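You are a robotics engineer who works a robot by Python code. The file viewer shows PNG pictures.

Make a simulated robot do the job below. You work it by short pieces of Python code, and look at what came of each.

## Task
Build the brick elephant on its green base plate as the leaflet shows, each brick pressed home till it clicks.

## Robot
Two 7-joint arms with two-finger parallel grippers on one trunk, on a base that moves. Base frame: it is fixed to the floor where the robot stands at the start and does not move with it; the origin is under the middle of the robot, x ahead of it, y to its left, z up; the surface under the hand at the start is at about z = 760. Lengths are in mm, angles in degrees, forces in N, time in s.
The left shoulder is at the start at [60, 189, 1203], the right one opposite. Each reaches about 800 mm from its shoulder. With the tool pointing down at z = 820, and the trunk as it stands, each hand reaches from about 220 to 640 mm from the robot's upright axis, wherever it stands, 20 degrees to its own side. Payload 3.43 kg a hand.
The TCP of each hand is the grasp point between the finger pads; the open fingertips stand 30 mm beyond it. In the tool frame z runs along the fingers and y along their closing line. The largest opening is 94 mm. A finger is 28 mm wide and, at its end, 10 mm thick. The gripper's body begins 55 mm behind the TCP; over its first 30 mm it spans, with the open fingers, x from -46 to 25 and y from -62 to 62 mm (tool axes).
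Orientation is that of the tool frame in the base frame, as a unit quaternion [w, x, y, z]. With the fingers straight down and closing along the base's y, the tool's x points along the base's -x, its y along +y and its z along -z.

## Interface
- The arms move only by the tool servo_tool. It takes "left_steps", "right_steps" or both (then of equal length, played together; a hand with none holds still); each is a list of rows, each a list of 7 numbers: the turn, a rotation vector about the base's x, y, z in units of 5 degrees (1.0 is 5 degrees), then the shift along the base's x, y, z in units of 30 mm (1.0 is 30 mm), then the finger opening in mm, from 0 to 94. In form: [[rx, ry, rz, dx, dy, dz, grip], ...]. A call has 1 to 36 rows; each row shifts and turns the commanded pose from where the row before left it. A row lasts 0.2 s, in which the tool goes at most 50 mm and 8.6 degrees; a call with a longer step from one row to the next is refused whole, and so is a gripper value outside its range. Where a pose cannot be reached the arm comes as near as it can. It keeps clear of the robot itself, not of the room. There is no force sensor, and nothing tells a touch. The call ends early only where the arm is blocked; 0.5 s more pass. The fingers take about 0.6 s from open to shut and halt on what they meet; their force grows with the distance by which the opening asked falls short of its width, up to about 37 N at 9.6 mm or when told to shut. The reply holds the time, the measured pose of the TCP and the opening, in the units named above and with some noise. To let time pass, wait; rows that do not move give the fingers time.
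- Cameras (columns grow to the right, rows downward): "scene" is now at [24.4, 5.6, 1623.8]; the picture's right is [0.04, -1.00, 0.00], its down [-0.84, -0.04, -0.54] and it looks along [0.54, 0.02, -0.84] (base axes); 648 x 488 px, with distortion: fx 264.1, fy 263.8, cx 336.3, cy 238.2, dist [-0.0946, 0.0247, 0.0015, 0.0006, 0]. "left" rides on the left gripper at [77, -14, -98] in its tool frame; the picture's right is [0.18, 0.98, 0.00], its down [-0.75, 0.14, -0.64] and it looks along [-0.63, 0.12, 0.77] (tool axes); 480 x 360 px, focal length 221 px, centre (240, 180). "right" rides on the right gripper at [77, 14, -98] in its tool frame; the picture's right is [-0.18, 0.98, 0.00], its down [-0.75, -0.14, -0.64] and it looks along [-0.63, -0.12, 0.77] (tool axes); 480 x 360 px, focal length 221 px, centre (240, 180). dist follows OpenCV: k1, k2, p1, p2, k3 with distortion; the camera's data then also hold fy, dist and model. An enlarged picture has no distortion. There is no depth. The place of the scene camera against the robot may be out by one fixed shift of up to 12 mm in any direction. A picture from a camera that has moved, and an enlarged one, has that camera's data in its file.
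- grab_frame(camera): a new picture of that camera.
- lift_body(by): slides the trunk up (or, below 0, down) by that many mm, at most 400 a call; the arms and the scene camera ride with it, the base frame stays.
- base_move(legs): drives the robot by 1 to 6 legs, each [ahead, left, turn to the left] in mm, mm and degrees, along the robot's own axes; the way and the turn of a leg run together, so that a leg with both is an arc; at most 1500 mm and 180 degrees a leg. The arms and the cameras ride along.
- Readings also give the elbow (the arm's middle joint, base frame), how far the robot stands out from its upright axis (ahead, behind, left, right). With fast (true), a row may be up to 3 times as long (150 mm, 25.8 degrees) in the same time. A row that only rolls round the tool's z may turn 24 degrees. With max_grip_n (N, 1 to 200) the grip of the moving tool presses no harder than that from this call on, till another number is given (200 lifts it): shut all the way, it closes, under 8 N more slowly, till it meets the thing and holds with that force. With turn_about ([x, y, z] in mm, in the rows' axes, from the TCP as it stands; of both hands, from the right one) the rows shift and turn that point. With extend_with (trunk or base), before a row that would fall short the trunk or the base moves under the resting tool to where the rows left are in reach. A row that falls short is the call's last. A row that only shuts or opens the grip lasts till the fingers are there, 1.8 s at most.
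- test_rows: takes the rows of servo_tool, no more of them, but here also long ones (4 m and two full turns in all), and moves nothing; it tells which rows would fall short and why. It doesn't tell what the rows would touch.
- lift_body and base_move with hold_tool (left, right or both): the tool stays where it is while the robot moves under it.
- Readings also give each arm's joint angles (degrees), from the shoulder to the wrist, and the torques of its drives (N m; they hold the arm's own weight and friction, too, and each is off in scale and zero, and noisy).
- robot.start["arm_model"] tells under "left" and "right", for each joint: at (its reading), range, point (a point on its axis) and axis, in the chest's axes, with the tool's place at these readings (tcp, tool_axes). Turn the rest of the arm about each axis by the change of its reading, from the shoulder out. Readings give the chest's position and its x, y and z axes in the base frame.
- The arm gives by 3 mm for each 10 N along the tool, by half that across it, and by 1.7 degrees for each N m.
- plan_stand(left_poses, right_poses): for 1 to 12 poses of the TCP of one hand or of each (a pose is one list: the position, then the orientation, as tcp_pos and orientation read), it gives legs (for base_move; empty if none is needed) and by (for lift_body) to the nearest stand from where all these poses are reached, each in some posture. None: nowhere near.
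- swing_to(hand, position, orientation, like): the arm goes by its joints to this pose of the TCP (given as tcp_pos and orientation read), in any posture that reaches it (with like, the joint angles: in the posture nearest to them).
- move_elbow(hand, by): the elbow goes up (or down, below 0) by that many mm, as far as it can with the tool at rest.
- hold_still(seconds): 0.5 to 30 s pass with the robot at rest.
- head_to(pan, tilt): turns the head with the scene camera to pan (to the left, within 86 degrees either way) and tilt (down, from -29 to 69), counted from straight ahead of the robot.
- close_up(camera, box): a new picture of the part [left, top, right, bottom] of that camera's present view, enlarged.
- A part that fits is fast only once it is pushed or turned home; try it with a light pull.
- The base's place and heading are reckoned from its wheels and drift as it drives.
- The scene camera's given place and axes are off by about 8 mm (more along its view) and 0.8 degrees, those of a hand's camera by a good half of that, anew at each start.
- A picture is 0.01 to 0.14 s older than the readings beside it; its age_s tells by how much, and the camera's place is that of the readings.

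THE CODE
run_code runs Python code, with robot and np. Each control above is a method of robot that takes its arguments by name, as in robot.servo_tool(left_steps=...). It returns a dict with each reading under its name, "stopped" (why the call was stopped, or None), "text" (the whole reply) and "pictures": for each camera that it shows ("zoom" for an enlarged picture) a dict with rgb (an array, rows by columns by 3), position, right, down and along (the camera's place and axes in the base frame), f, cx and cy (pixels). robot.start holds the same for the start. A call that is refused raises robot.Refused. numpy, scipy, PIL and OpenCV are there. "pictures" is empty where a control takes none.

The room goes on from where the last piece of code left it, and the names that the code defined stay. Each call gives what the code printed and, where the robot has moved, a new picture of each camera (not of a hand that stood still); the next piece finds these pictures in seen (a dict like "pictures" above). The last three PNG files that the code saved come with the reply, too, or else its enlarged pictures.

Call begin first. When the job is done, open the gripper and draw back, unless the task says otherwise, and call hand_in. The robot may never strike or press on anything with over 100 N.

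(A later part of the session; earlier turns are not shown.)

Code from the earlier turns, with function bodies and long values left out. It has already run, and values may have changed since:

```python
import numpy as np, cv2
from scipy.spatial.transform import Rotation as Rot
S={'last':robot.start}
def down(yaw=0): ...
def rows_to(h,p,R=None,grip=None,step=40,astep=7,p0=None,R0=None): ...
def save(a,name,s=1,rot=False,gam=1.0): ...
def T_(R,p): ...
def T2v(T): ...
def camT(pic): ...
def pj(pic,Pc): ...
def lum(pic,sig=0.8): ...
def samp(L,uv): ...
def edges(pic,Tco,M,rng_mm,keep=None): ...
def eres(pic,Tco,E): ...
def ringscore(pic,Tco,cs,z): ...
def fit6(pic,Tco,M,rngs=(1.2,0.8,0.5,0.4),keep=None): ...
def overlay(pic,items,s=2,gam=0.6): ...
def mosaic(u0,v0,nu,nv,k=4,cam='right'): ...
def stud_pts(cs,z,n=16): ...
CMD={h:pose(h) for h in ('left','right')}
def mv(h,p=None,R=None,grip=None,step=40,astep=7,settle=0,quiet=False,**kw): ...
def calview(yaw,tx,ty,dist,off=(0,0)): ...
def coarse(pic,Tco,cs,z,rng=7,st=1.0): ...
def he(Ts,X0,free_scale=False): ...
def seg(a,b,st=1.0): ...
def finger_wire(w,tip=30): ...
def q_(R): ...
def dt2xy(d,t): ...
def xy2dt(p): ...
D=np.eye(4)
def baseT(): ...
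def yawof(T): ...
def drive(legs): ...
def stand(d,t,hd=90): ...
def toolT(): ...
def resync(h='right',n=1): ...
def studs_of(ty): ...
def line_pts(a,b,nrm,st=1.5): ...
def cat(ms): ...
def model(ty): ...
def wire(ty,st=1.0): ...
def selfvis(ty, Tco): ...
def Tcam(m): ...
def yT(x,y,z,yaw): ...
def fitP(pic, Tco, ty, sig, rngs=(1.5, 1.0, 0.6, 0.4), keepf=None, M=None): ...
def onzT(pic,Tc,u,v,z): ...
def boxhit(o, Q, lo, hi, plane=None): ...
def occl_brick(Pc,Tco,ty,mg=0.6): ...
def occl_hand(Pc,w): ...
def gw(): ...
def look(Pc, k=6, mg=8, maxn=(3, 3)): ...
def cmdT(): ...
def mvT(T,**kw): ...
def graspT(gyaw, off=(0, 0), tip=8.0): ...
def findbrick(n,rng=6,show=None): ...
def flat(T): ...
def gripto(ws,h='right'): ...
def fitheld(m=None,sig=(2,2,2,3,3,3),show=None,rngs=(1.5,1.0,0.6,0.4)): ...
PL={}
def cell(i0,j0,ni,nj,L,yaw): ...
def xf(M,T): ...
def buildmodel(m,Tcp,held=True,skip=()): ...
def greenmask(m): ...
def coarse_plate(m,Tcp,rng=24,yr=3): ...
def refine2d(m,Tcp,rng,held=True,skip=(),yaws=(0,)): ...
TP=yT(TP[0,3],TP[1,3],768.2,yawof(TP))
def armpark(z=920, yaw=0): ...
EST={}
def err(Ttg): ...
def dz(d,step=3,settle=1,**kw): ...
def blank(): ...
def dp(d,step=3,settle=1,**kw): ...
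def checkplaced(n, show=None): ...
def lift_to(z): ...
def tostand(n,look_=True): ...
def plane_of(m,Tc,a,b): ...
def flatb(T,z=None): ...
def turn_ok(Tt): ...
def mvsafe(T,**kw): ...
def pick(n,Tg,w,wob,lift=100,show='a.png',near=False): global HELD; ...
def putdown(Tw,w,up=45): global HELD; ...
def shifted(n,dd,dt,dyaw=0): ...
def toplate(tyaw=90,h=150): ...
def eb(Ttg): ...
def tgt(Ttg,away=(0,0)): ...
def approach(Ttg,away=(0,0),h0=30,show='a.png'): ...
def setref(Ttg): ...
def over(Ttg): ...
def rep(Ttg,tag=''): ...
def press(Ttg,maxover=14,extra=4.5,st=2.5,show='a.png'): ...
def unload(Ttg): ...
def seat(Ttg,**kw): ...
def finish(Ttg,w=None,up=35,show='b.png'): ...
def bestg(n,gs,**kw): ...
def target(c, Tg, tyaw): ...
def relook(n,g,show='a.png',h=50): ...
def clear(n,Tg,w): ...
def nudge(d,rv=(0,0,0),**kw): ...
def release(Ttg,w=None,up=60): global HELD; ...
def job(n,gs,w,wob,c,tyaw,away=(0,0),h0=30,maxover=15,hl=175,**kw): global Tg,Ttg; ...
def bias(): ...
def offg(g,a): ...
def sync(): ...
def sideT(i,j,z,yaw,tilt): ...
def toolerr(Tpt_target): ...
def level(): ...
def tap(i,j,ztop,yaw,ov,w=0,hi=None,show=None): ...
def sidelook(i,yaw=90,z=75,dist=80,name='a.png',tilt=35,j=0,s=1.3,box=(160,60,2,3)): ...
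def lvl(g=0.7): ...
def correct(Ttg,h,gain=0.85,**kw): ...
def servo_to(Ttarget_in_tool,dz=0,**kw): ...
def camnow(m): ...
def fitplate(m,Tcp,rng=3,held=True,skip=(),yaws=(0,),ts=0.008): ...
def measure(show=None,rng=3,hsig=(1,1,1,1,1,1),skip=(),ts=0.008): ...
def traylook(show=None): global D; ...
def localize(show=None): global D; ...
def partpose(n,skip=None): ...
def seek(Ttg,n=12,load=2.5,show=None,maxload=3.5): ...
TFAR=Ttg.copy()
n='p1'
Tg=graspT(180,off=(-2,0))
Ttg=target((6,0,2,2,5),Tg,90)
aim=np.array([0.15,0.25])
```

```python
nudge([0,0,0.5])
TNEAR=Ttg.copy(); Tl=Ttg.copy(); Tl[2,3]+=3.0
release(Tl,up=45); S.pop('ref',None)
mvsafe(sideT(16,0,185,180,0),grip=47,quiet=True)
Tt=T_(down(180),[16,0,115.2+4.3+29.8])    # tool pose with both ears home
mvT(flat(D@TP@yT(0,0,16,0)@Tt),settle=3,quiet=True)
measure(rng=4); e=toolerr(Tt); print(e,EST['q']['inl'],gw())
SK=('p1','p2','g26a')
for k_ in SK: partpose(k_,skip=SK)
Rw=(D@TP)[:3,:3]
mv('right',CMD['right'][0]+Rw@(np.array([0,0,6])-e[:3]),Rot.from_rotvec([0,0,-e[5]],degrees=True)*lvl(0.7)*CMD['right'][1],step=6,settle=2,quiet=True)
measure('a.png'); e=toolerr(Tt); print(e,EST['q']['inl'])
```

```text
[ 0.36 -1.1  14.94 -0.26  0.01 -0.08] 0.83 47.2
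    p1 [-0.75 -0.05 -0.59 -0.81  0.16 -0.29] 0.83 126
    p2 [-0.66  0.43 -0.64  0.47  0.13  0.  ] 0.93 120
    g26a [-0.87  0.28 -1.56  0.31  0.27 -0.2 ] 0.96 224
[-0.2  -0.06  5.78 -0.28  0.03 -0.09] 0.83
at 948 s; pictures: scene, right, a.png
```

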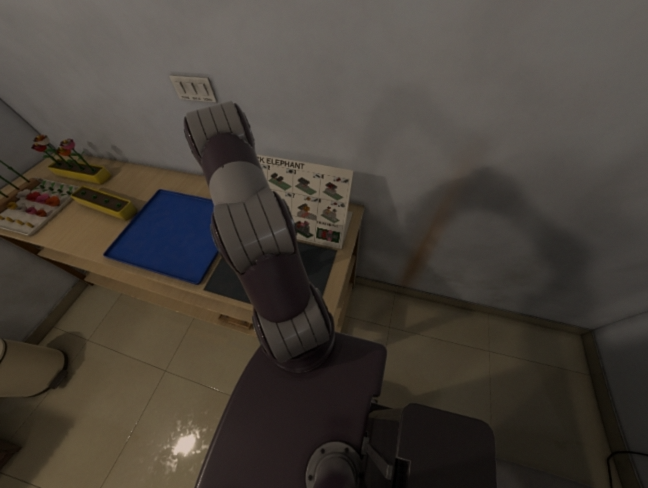

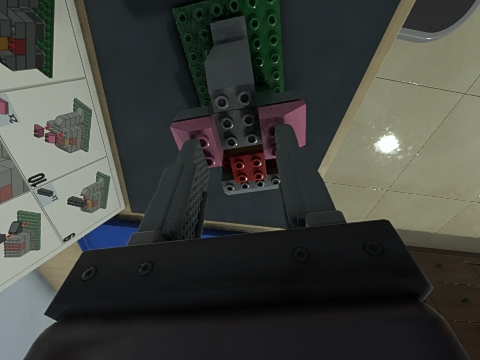

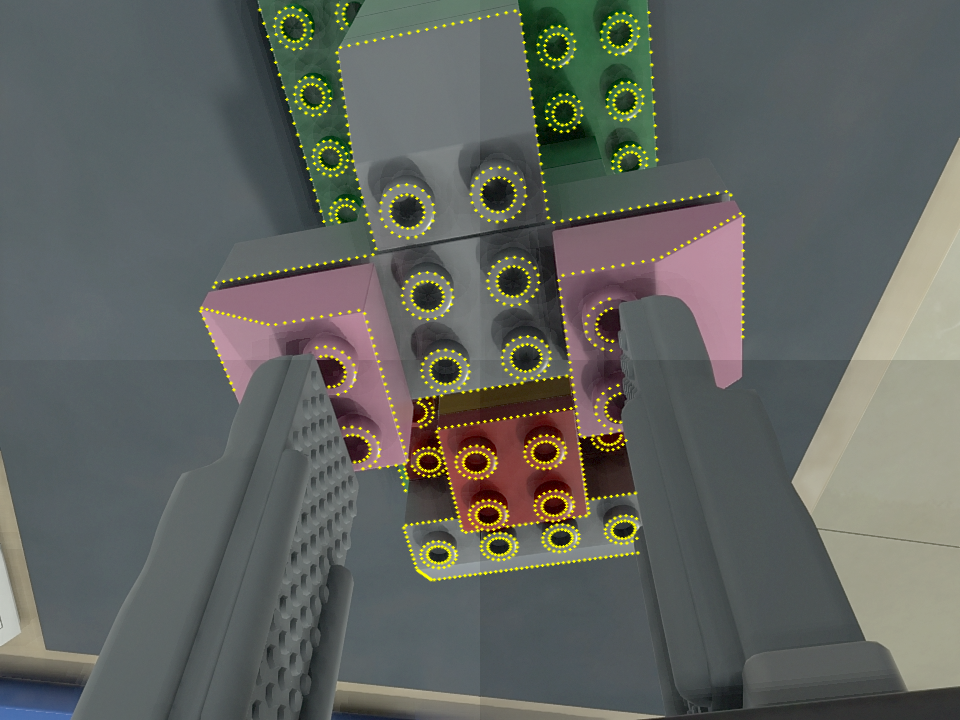

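```python
measure(skip=('p1','p2')); e=toolerr(Tt); ref=CMD['right'][0][2]-e[2]; print(e)
dp([-e[0]*.5,-e[1]*.5,3.0-e[2]-1.0],step=2)
for k in range(9):
    measure('a.png',skip=('p1','p2')); e=toolerr(Tt); ov=e[2]+ref-CMD['right'][0][2]
    print(k,e,'over',round(ov,1),EST['q']['inl'],S['last']['right_joint torques'][1],gw()); partpose('g26a',skip=SK)
    if ov>12.5: break
    dz(-2.2,step=2.2)
```

```text
[-0.23 -0.02  5.79 -0.29  0.02 -0.07]
0 [-0.44  0.63  2.98 -0.2   0.01 -0.09] over 1.0 0.88 -11.13 47.2
    g26a [-0.89  0.22 -1.48  0.21  0.3  -0.2 ] 0.96 222
1 [-0.36  0.63  2.75 -0.09  0.07 -0.05] over 2.9 0.87 -9.65 47.4
    g26a [-0.85  0.21 -1.45  0.14  0.28 -0.2 ] 0.95 222
2 [-0.32  0.36  2.48  0.14  0.12 -0.09] over 4.9 0.85 -8.9 47.1
    g26a [-0.89  0.17 -1.52  0.22  0.31 -0.22] 0.95 222
3 [-0.33  0.49  2.29  0.18  0.14 -0.07] over 6.9 0.86 -6.64 47.1
    g26a [-0.87  0.21 -1.47  0.2   0.24 -0.21] 0.95 222
4 [-0.26 -0.19  0.3   0.26  0.19 -0.02] over 7.1 0.89 -6.57 46.8
    g26a [-0.79  0.22 -1.36  0.11  0.38 -0.12] 0.93 221
5 [-0.46 -0.02 -0.41  0.34  0.06 -0.06] over 8.6 0.85 -5.91 47.0
    g26a [-1.14  0.16 -1.87 -0.03  0.34 -0.29] 0.93 229
6 [-0.46  0.02 -0.48  0.33  0.1  -0.05] over 10.7 0.84 -3.61 47.1
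    g26a [-1.25  0.19 -1.97  0.04  0.32 -0.27] 0.93 241
7 [-0.34  0.18 -0.53  0.23  0.19 -0.02] over 12.9 0.86 -1.76 47.1
    g26a [-0.87  0.13 -1.46 -0.1   0.29 -0.22] 0.91 220
at 953 s; pictures: scene, right, a.png
```

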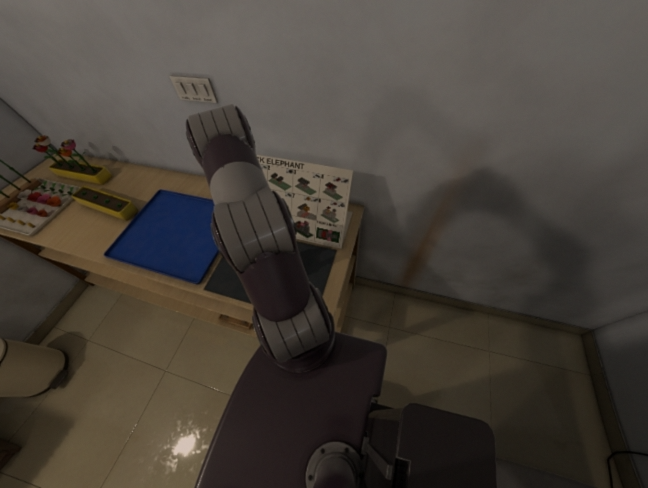

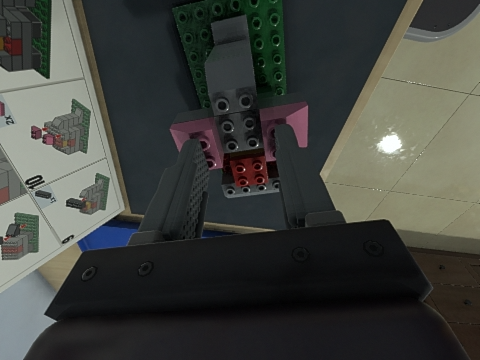

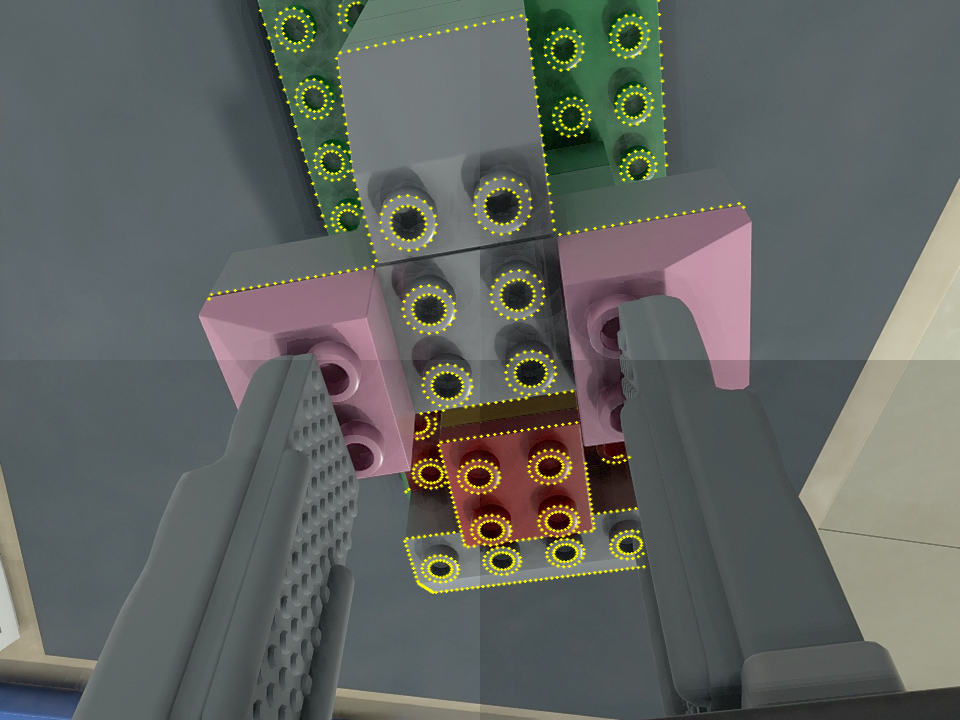

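```python
dz(13.5,step=3,settle=0); dz(30,step=12)
PL['p1']=('s22',TNEAR); PL['p2']=('s22',TFAR)
lift_to(1000); armpark(1000)
stand(-380,-400); sync()
T=D@TP@T_(down(90),[0,-5,235]); mvsafe(T,grip=94,settle=2,quiet=True); sync(); print(S['last']['right_joint angles'])
q=localize()
def sidetest(i,yaw,z,dist,tilt,j=0):
    c,s_=np.cos(np.radians(yaw)),np.sin(np.radians(yaw))
    A=sideT(i-dist*c,j-dist*s_,225,yaw,0); B=sideT(i-dist*c,j-dist*s_,z,yaw,tilt)
    mvsafe(A,quiet=True)
    t=robot.test_rows(right_steps=rows_to('right',B[:3,3],Rot.from_matrix(B[:3,:3]),None,25,7,*CMD['right']))['text']; print(t)
    if 'every row' not in t: return None
    mvT(B,step=25,settle=2,quiet=True); print(S['last']['right_joint angles'])
    m=mosaic(160,30,2,3,6)
    mvT(A,step=25,settle=1,quiet=True); sync(); print(S['last']['right_joint angles'])
    return m
m1=sidetest(16,180,115,125,30)
if m1: save(m1['rgb'],'a.png',1.3,rot=True,gam=0.6)
```

```text
[48.5, 37.5, 15.5, 88.1, 0.3, 38.9, 22.8]
plate shift [-0.91 -0.67  0.51  0.01 -0.    0.18] [0.82, 0.42, 0.42] 2133
every row is in reach
[81.3, 49.4, 30.3, 78.1, 50.8, 39.7, -144.7]
[67.2, 32.9, 19.4, 94.1, 0.7, 33.2, -86.3]
at 970 s; pictures: scene, right, left, a.png
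```

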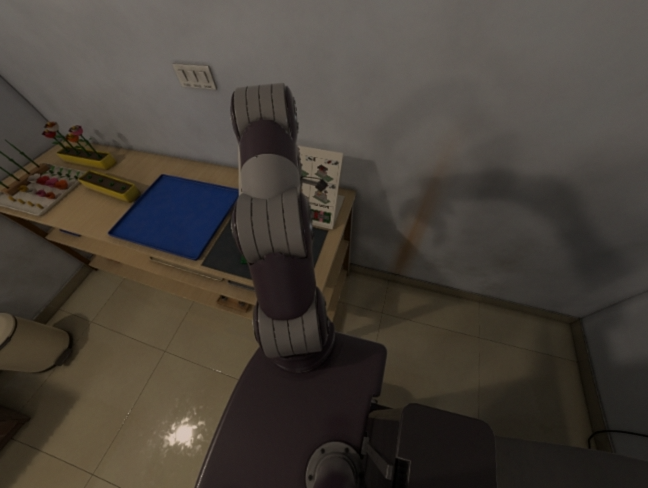

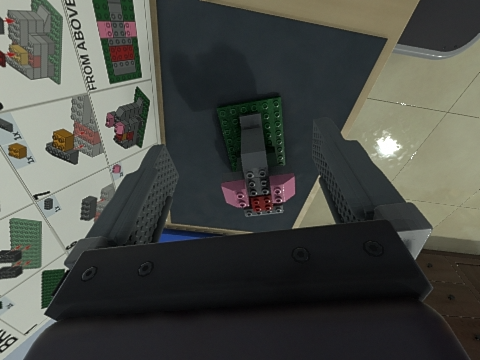

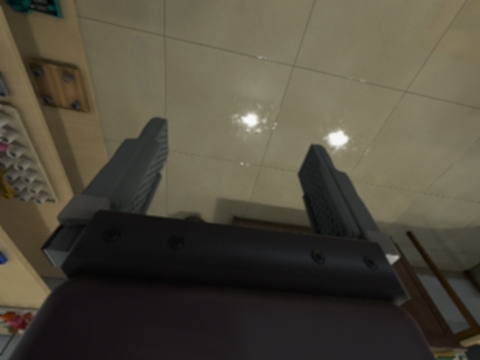

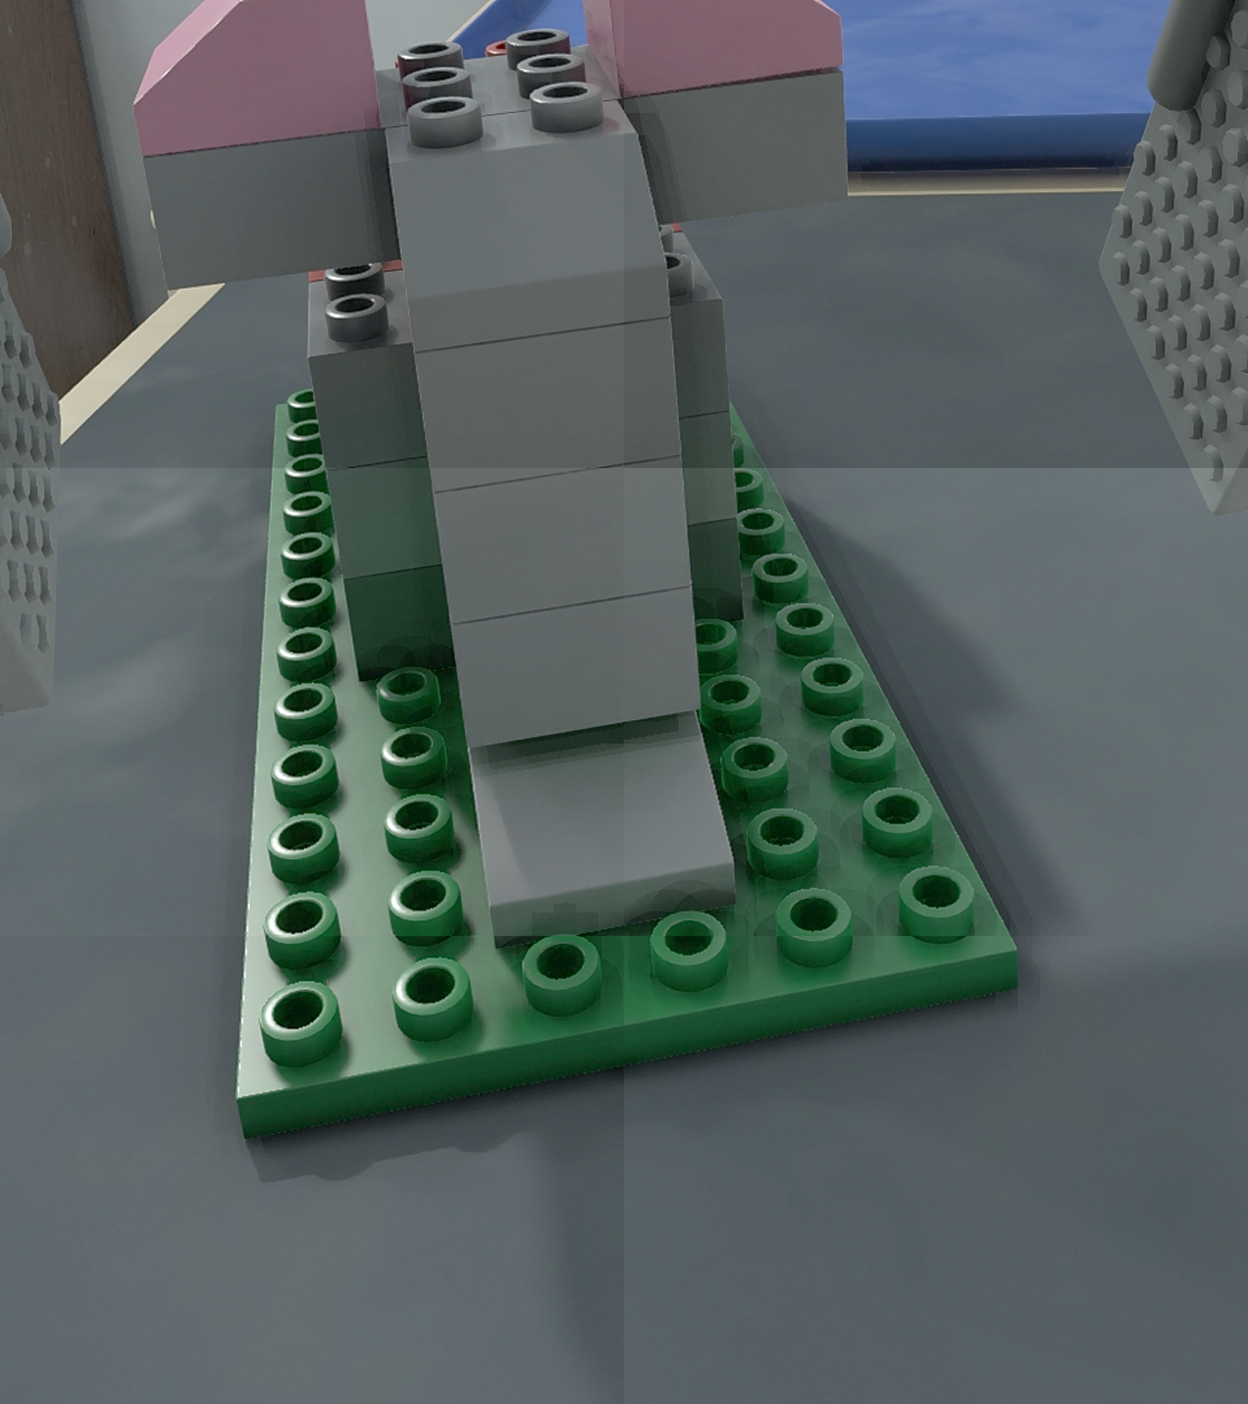

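```python
a=m1['rgb'][::-1,::-1]; save(a[0:260,60:700],'a.png',2.8,gam=0.6)
def sidetest(i,yaw,z,dist,tilt,j=0,box=(160,50,2,3)):
    c,s_=np.cos(np.radians(yaw)),np.sin(np.radians(yaw))
    A=sideT(i-dist*c,j-dist*s_,225,yaw,0); B=sideT(i-dist*c,j-dist*s_,z,yaw,tilt)
    mvsafe(A,quiet=True)
    if S['bad']: return None
    t=robot.test_rows(right_steps=rows_to('right',B[:3,3],Rot.from_matrix(B[:3,:3]),None,25,7,*CMD['right']))['text']; print(t)
    if 'every row' not in t: return None
    mvT(B,step=25,settle=2,quiet=True); print(S['last']['right_joint angles'])
    m=mosaic(*box,6)
    mvT(A,step=25,settle=1,quiet=True); sync(); print(S['last']['right_joint angles'])
    return m
m2=sidetest(-8,90,120,105,28,box=(120,50,3,3))
if m2: save(m2['rgb'],'b.png',1.15,rot=True,gam=0.6)
```

```text
every row is in reach
[30.9, -0.6, 93.4, 68.0, -97.2, 17.6, 134.5]
[41.2, 42.1, -11.5, 126.4, 1.0, 23.0, 29.0]
at 977 s; pictures: scene, right, a.png, b.png
```

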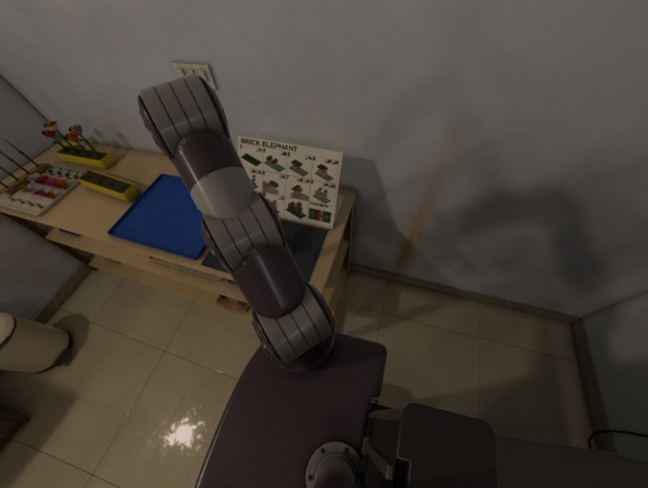

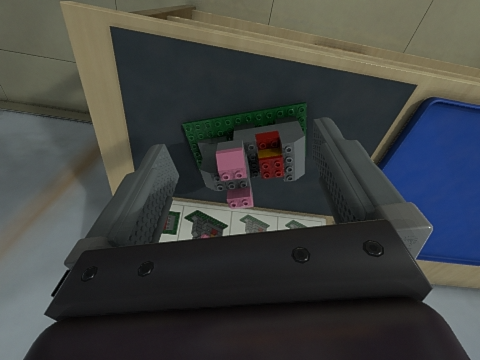

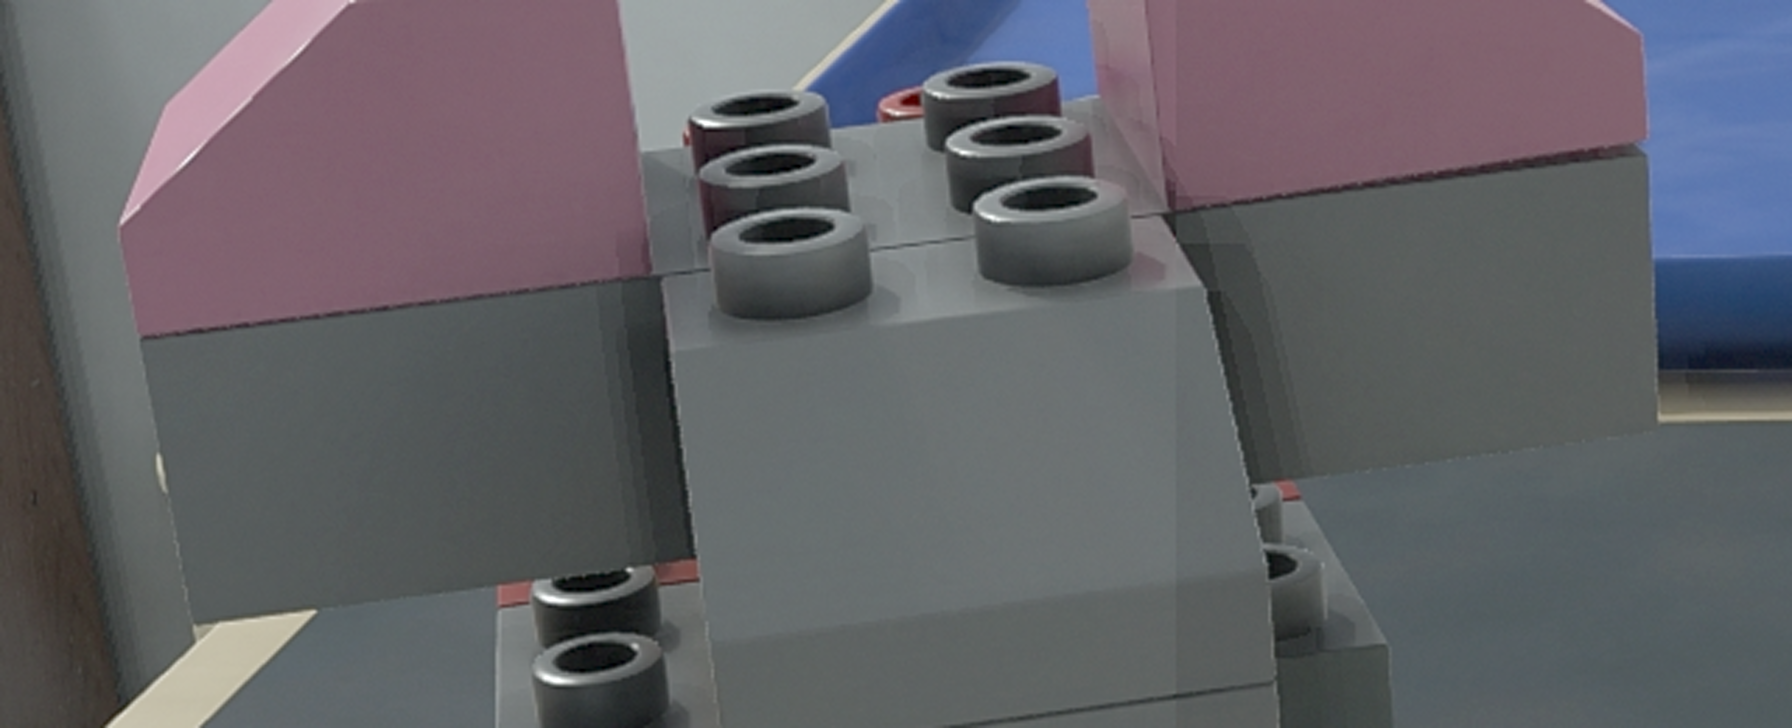

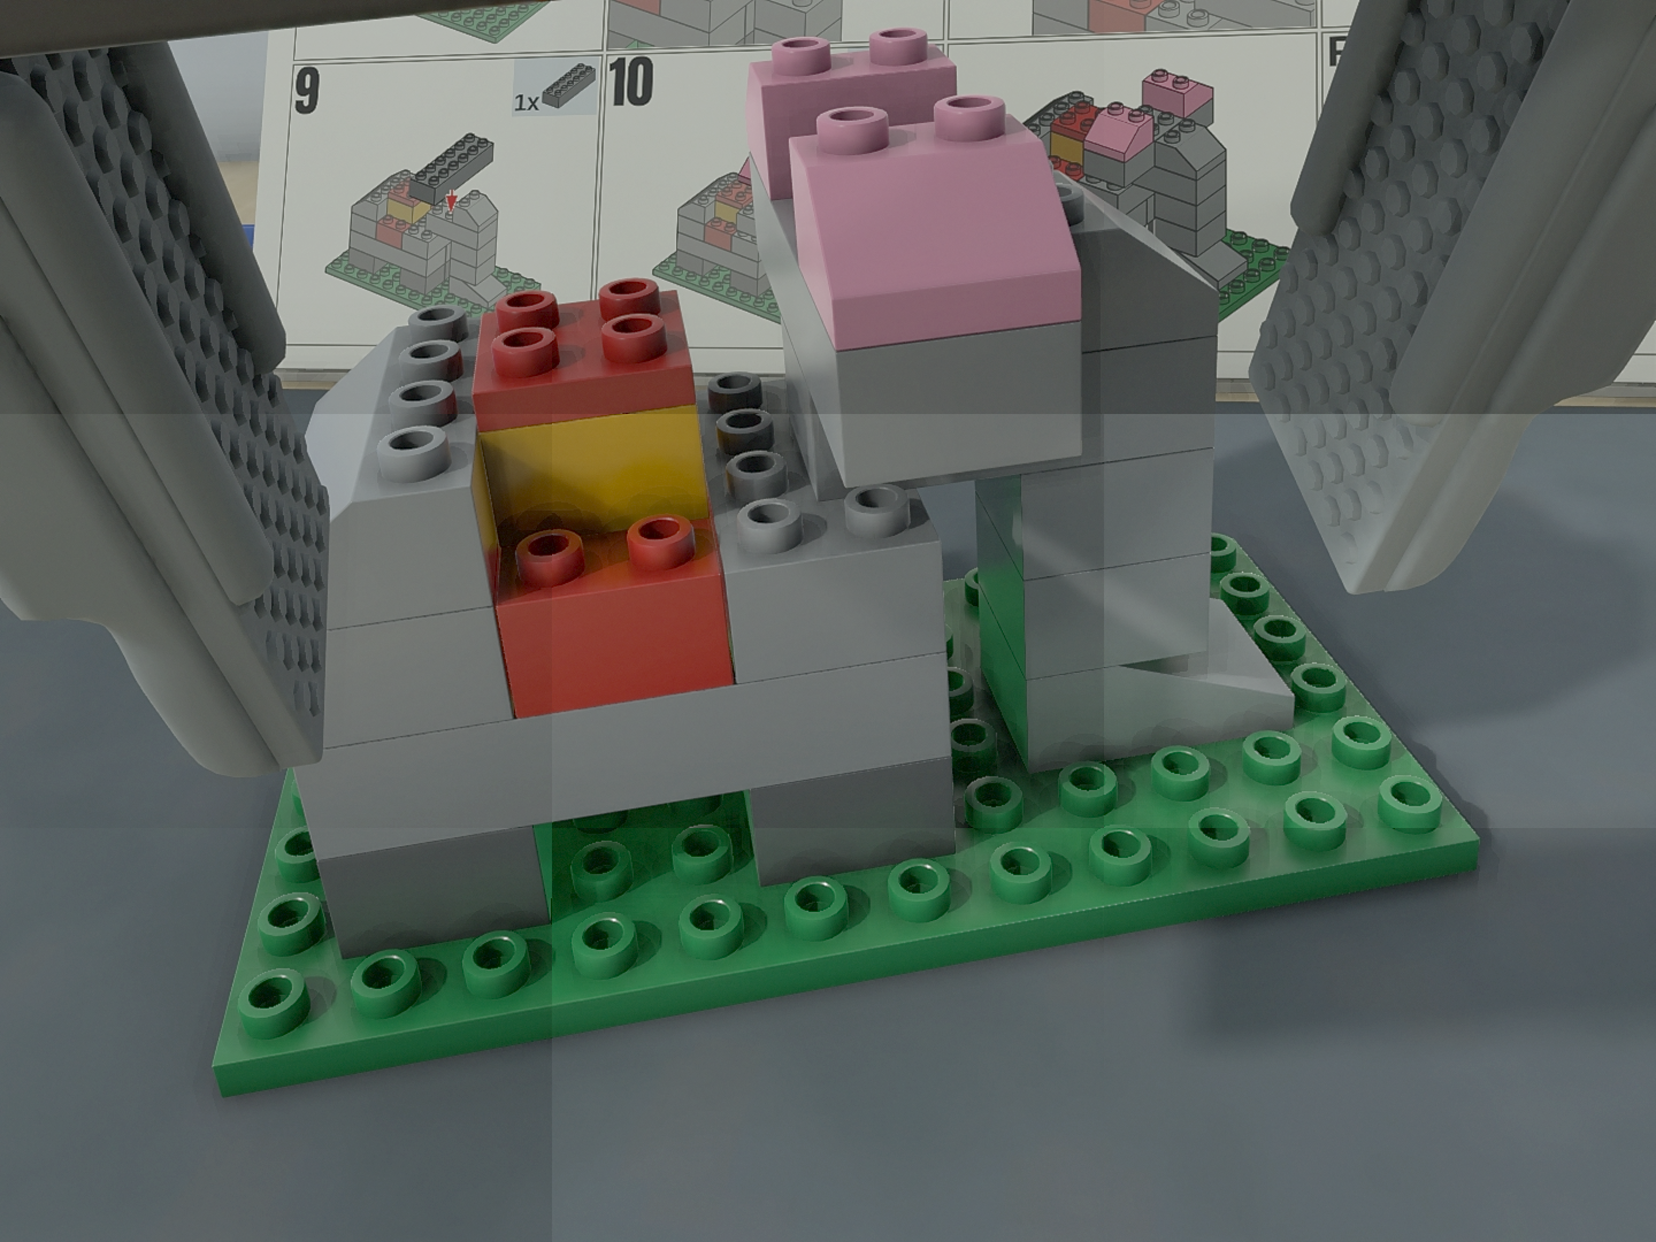

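```python
mvsafe(sideT(16,0,200,180,0),grip=51,quiet=True)
mvT(flat(D@TP@yT(0,0,14,0)@Tt),settle=3,quiet=True)
measure(rng=4); e=toolerr(Tt); print(e,EST['q']['inl'],gw())
Rw=(D@TP)[:3,:3]
def tnudge(d,rv):
    dR=Rot.from_rotvec(Rw@np.array(rv,float),degrees=True); lever=CMD['right'][1].apply([0,0,30])
    return mv('right',CMD['right'][0]+Rw@np.array(d,float)-(dR.apply(lever)-lever),dR*CMD['right'][1],step=3,settle=2,quiet=True)
want=np.array([-0.35,-0.05,0])
tnudge(np.array([0,0,4])-e[:3],(want-e[3:])*0.7); measure(); e=toolerr(Tt); print(e)
tnudge((np.array([0,0,1.5])-e[:3])*[.6,.6,1],(want-e[3:])*0.5); measure(); e=toolerr(Tt); print(e)
ref=CMD['right'][0][2]-e[2]
assert np.abs(e[:2]).max()<1.2
for k in range(9):
    corr=np.clip(-0.2-e[3],-0.2,0.2)*0.7 if k>0 else 0
    tnudge([0,0,-2.4],[corr,0,0])
    measure('a.png'); e=toolerr(Tt); ov=e[2]+ref-CMD['right'][0][2]
    print(k,e,'over',round(ov,1),EST['q']['inl'],S['last']['right_joint torques'][1],gw())
    if ov>14 or abs(e[3])>0.8: break
dz(ov+1,step=3,settle=0); dz(30,step=12)
lift_to(995); gripto([94,94,94])
m1=sidetest(16,180,125,115,30,box=(160,110,2,2))
if m1: save(m1['rgb'],'b.png',1.8,rot=True,gam=0.6)
```

```text
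[ 0.45 -0.68 13.86 -0.1  -0.09  0.04] 0.83 50.6
[-1.41  0.45  3.11 -0.18 -0.08  0.05]
[-0.57  0.21  1.08 -0.07 -0.01  0.02]
0 [-0.56  0.49 -0.01 -0.14 -0.02  0.03] over 1.3 0.82 -14.78 50.6
1 [-0.79  0.8  -0.16 -0.38 -0.03  0.03] over 3.6 0.82 -13.95 50.5
2 [-0.72  0.34 -0.38  0.14  0.06 -0.  ] over 5.7 0.85 -10.96 50.6
3 [-0.73  0.34 -0.43  0.16  0.07  0.  ] over 8.1 0.83 -8.84 50.6
4 [-0.72  0.37 -0.48  0.14  0.07 -0.  ] over 10.4 0.84 -7.96 51.0
5 [-0.57  0.78 -0.64 -0.17  0.31  0.01] over 12.7 0.85 -5.09 51.1
6 [-0.5   0.7  -0.66 -0.08  0.33  0.01] over 15.1 0.85 -3.63 51.1
every row is in reach
[79.9, 61.9, 0.4, 99.3, 55.3, 37.2, -148.9]
[65.5, 45.3, -5.9, 109.1, -0.3, 31.4, -84.2]
at 997 s; pictures: scene, right, a.png, b.png
```

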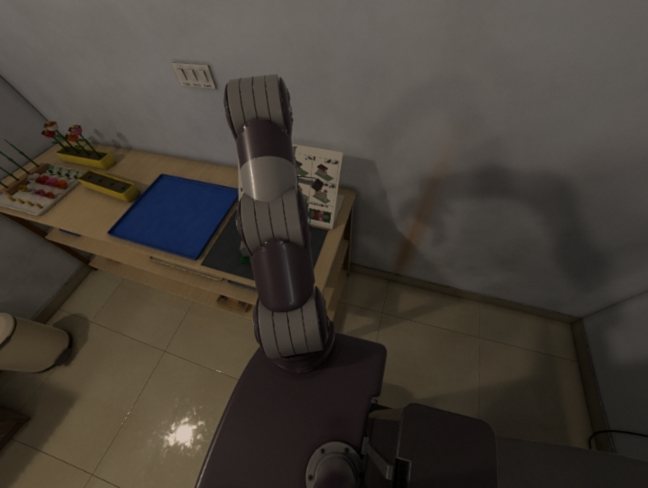

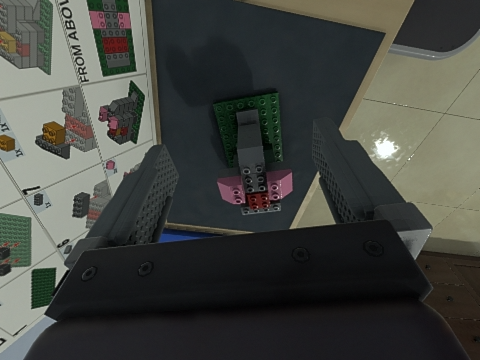

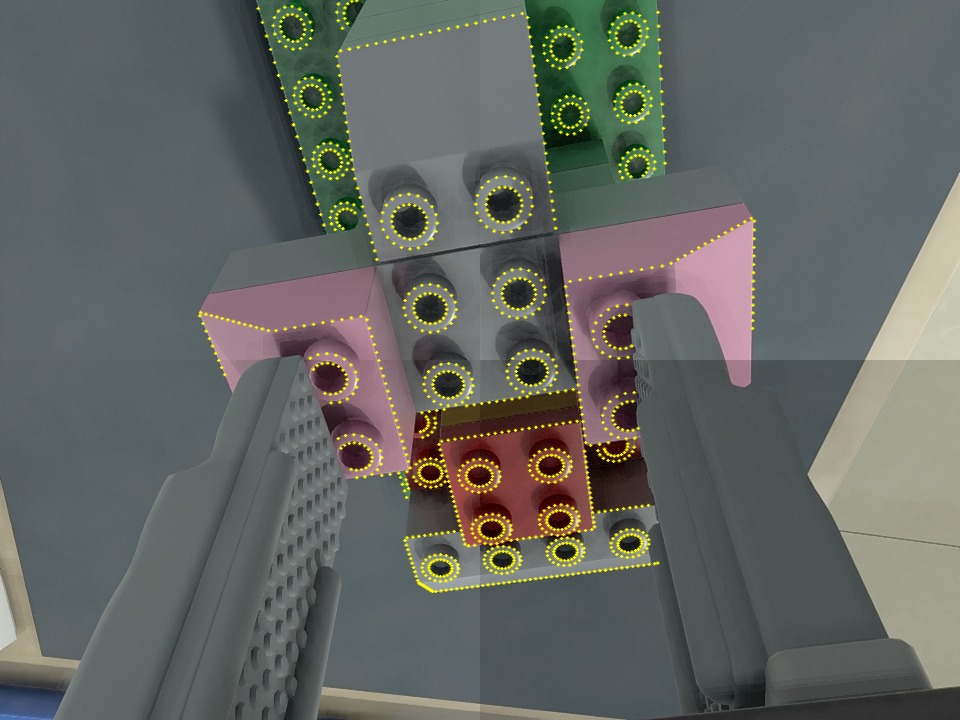

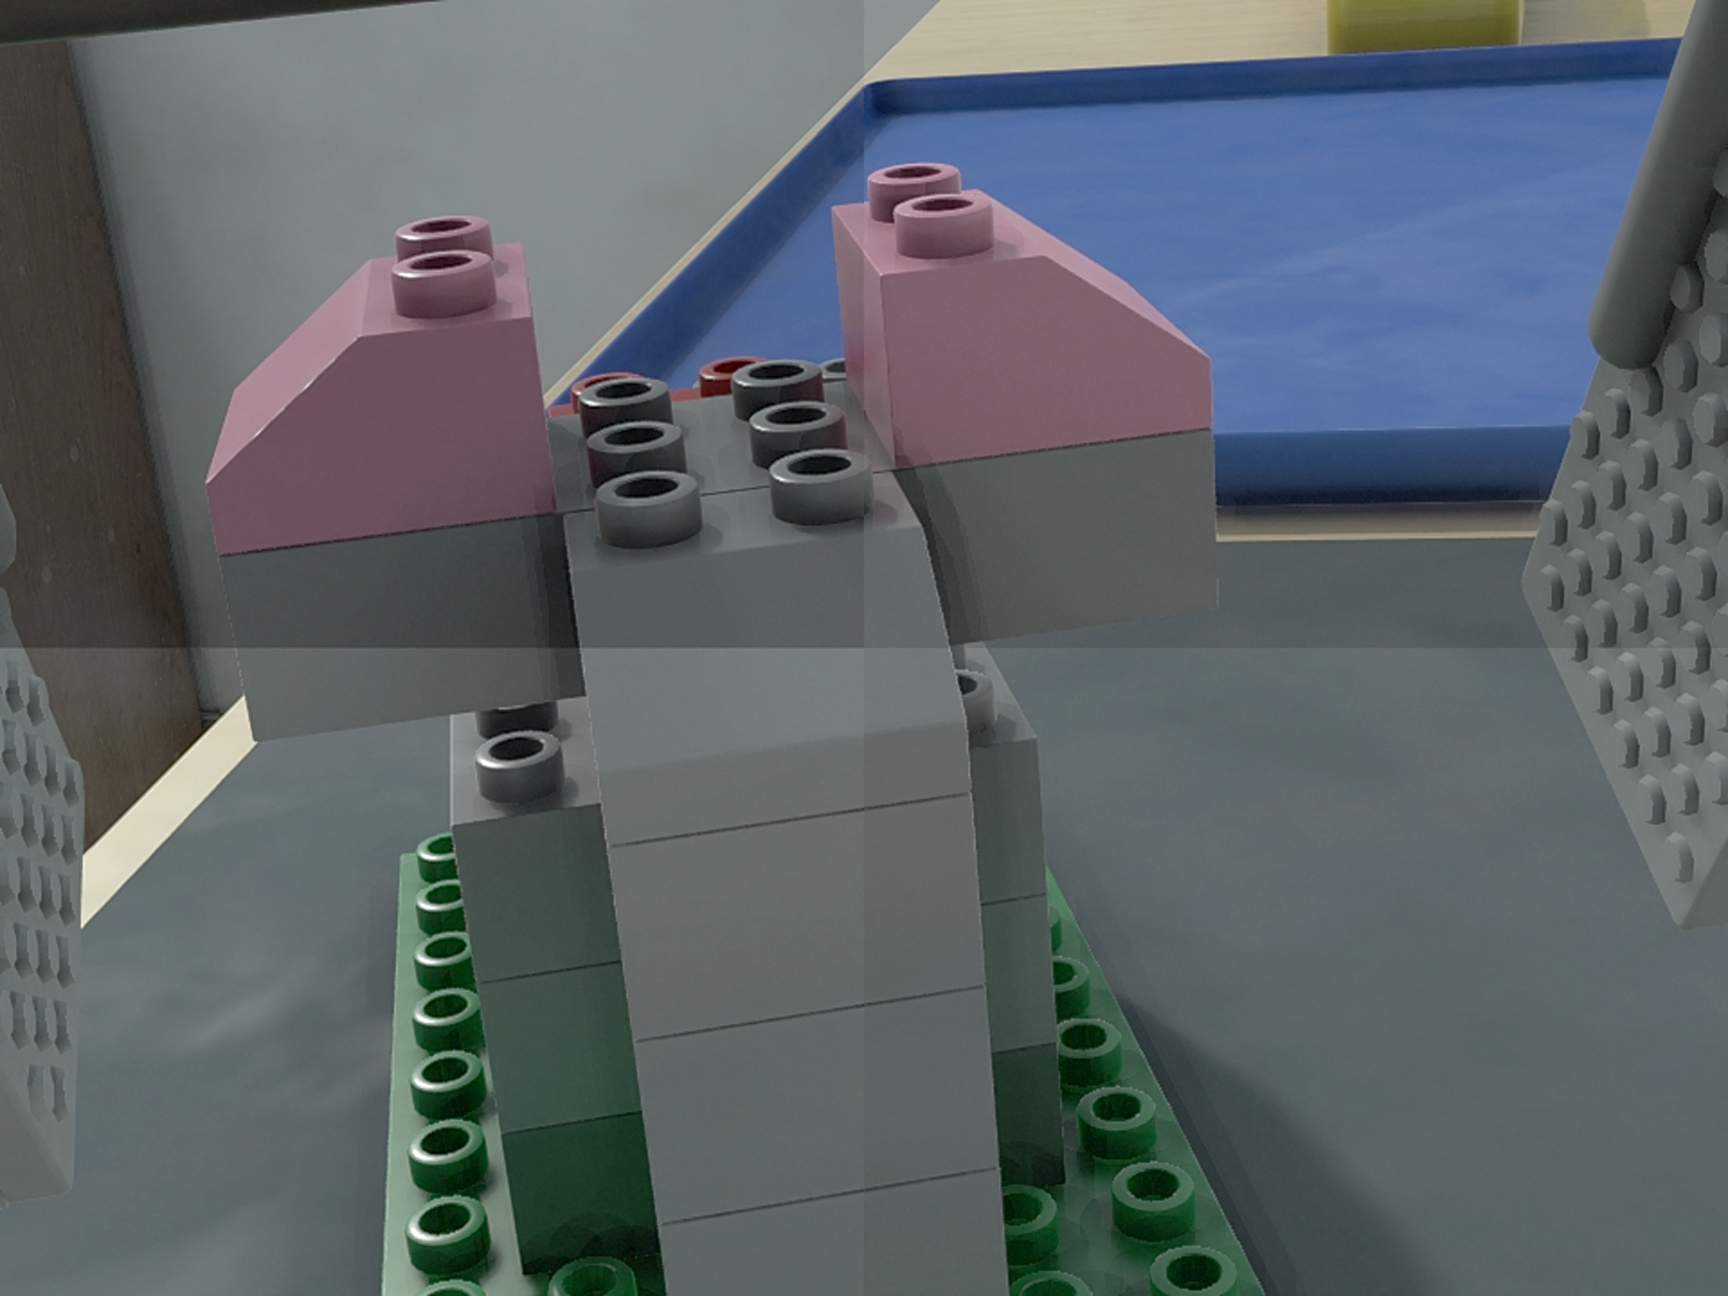

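```python
lift_to(1000); armpark(1000)
stand(-370,-150); sync()
T=D@TP@T_(down(90),[0,-5,235]); mvsafe(T,grip=94,settle=2,quiet=True); sync(); print(S['last']['right_joint angles'])
q=localize(); assert q['inl']>0.75
m3=sidetest(-10,8,135,110,25,box=(160,50,2,3))
if m3: save(m3['rgb'],'a.png',1.3,rot=True,gam=0.6)
m4=sidetest(-10,-55,140,100,18,box=(120,30,3,3))
if m4: save(m4['rgb'],'b.png',1.15,rot=True,gam=0.6)
```

```text
[84.1, 30.2, 3.7, 125.5, 0.8, 20.4, -13.6]
plate shift [-2.91  1.9   0.96 -0.    0.01  0.1 ] [0.84, 0.42, 0.46] 2160
every row is in reach
[46.6, 41.3, 23.6, 108.6, -61.0, 27.5, 166.7]
[61.9, 31.7, 2.1, 128.6, 0.5, 17.6, 91.0]
every row is in reach
[66.9, 61.9, -1.4, 89.8, -12.4, 46.1, 159.6]
[71.2, 41.8, 0.1, 106.9, -0.4, 31.2, 145.6]
at 1017 s; pictures: scene, right, left, a.png, b.png
```

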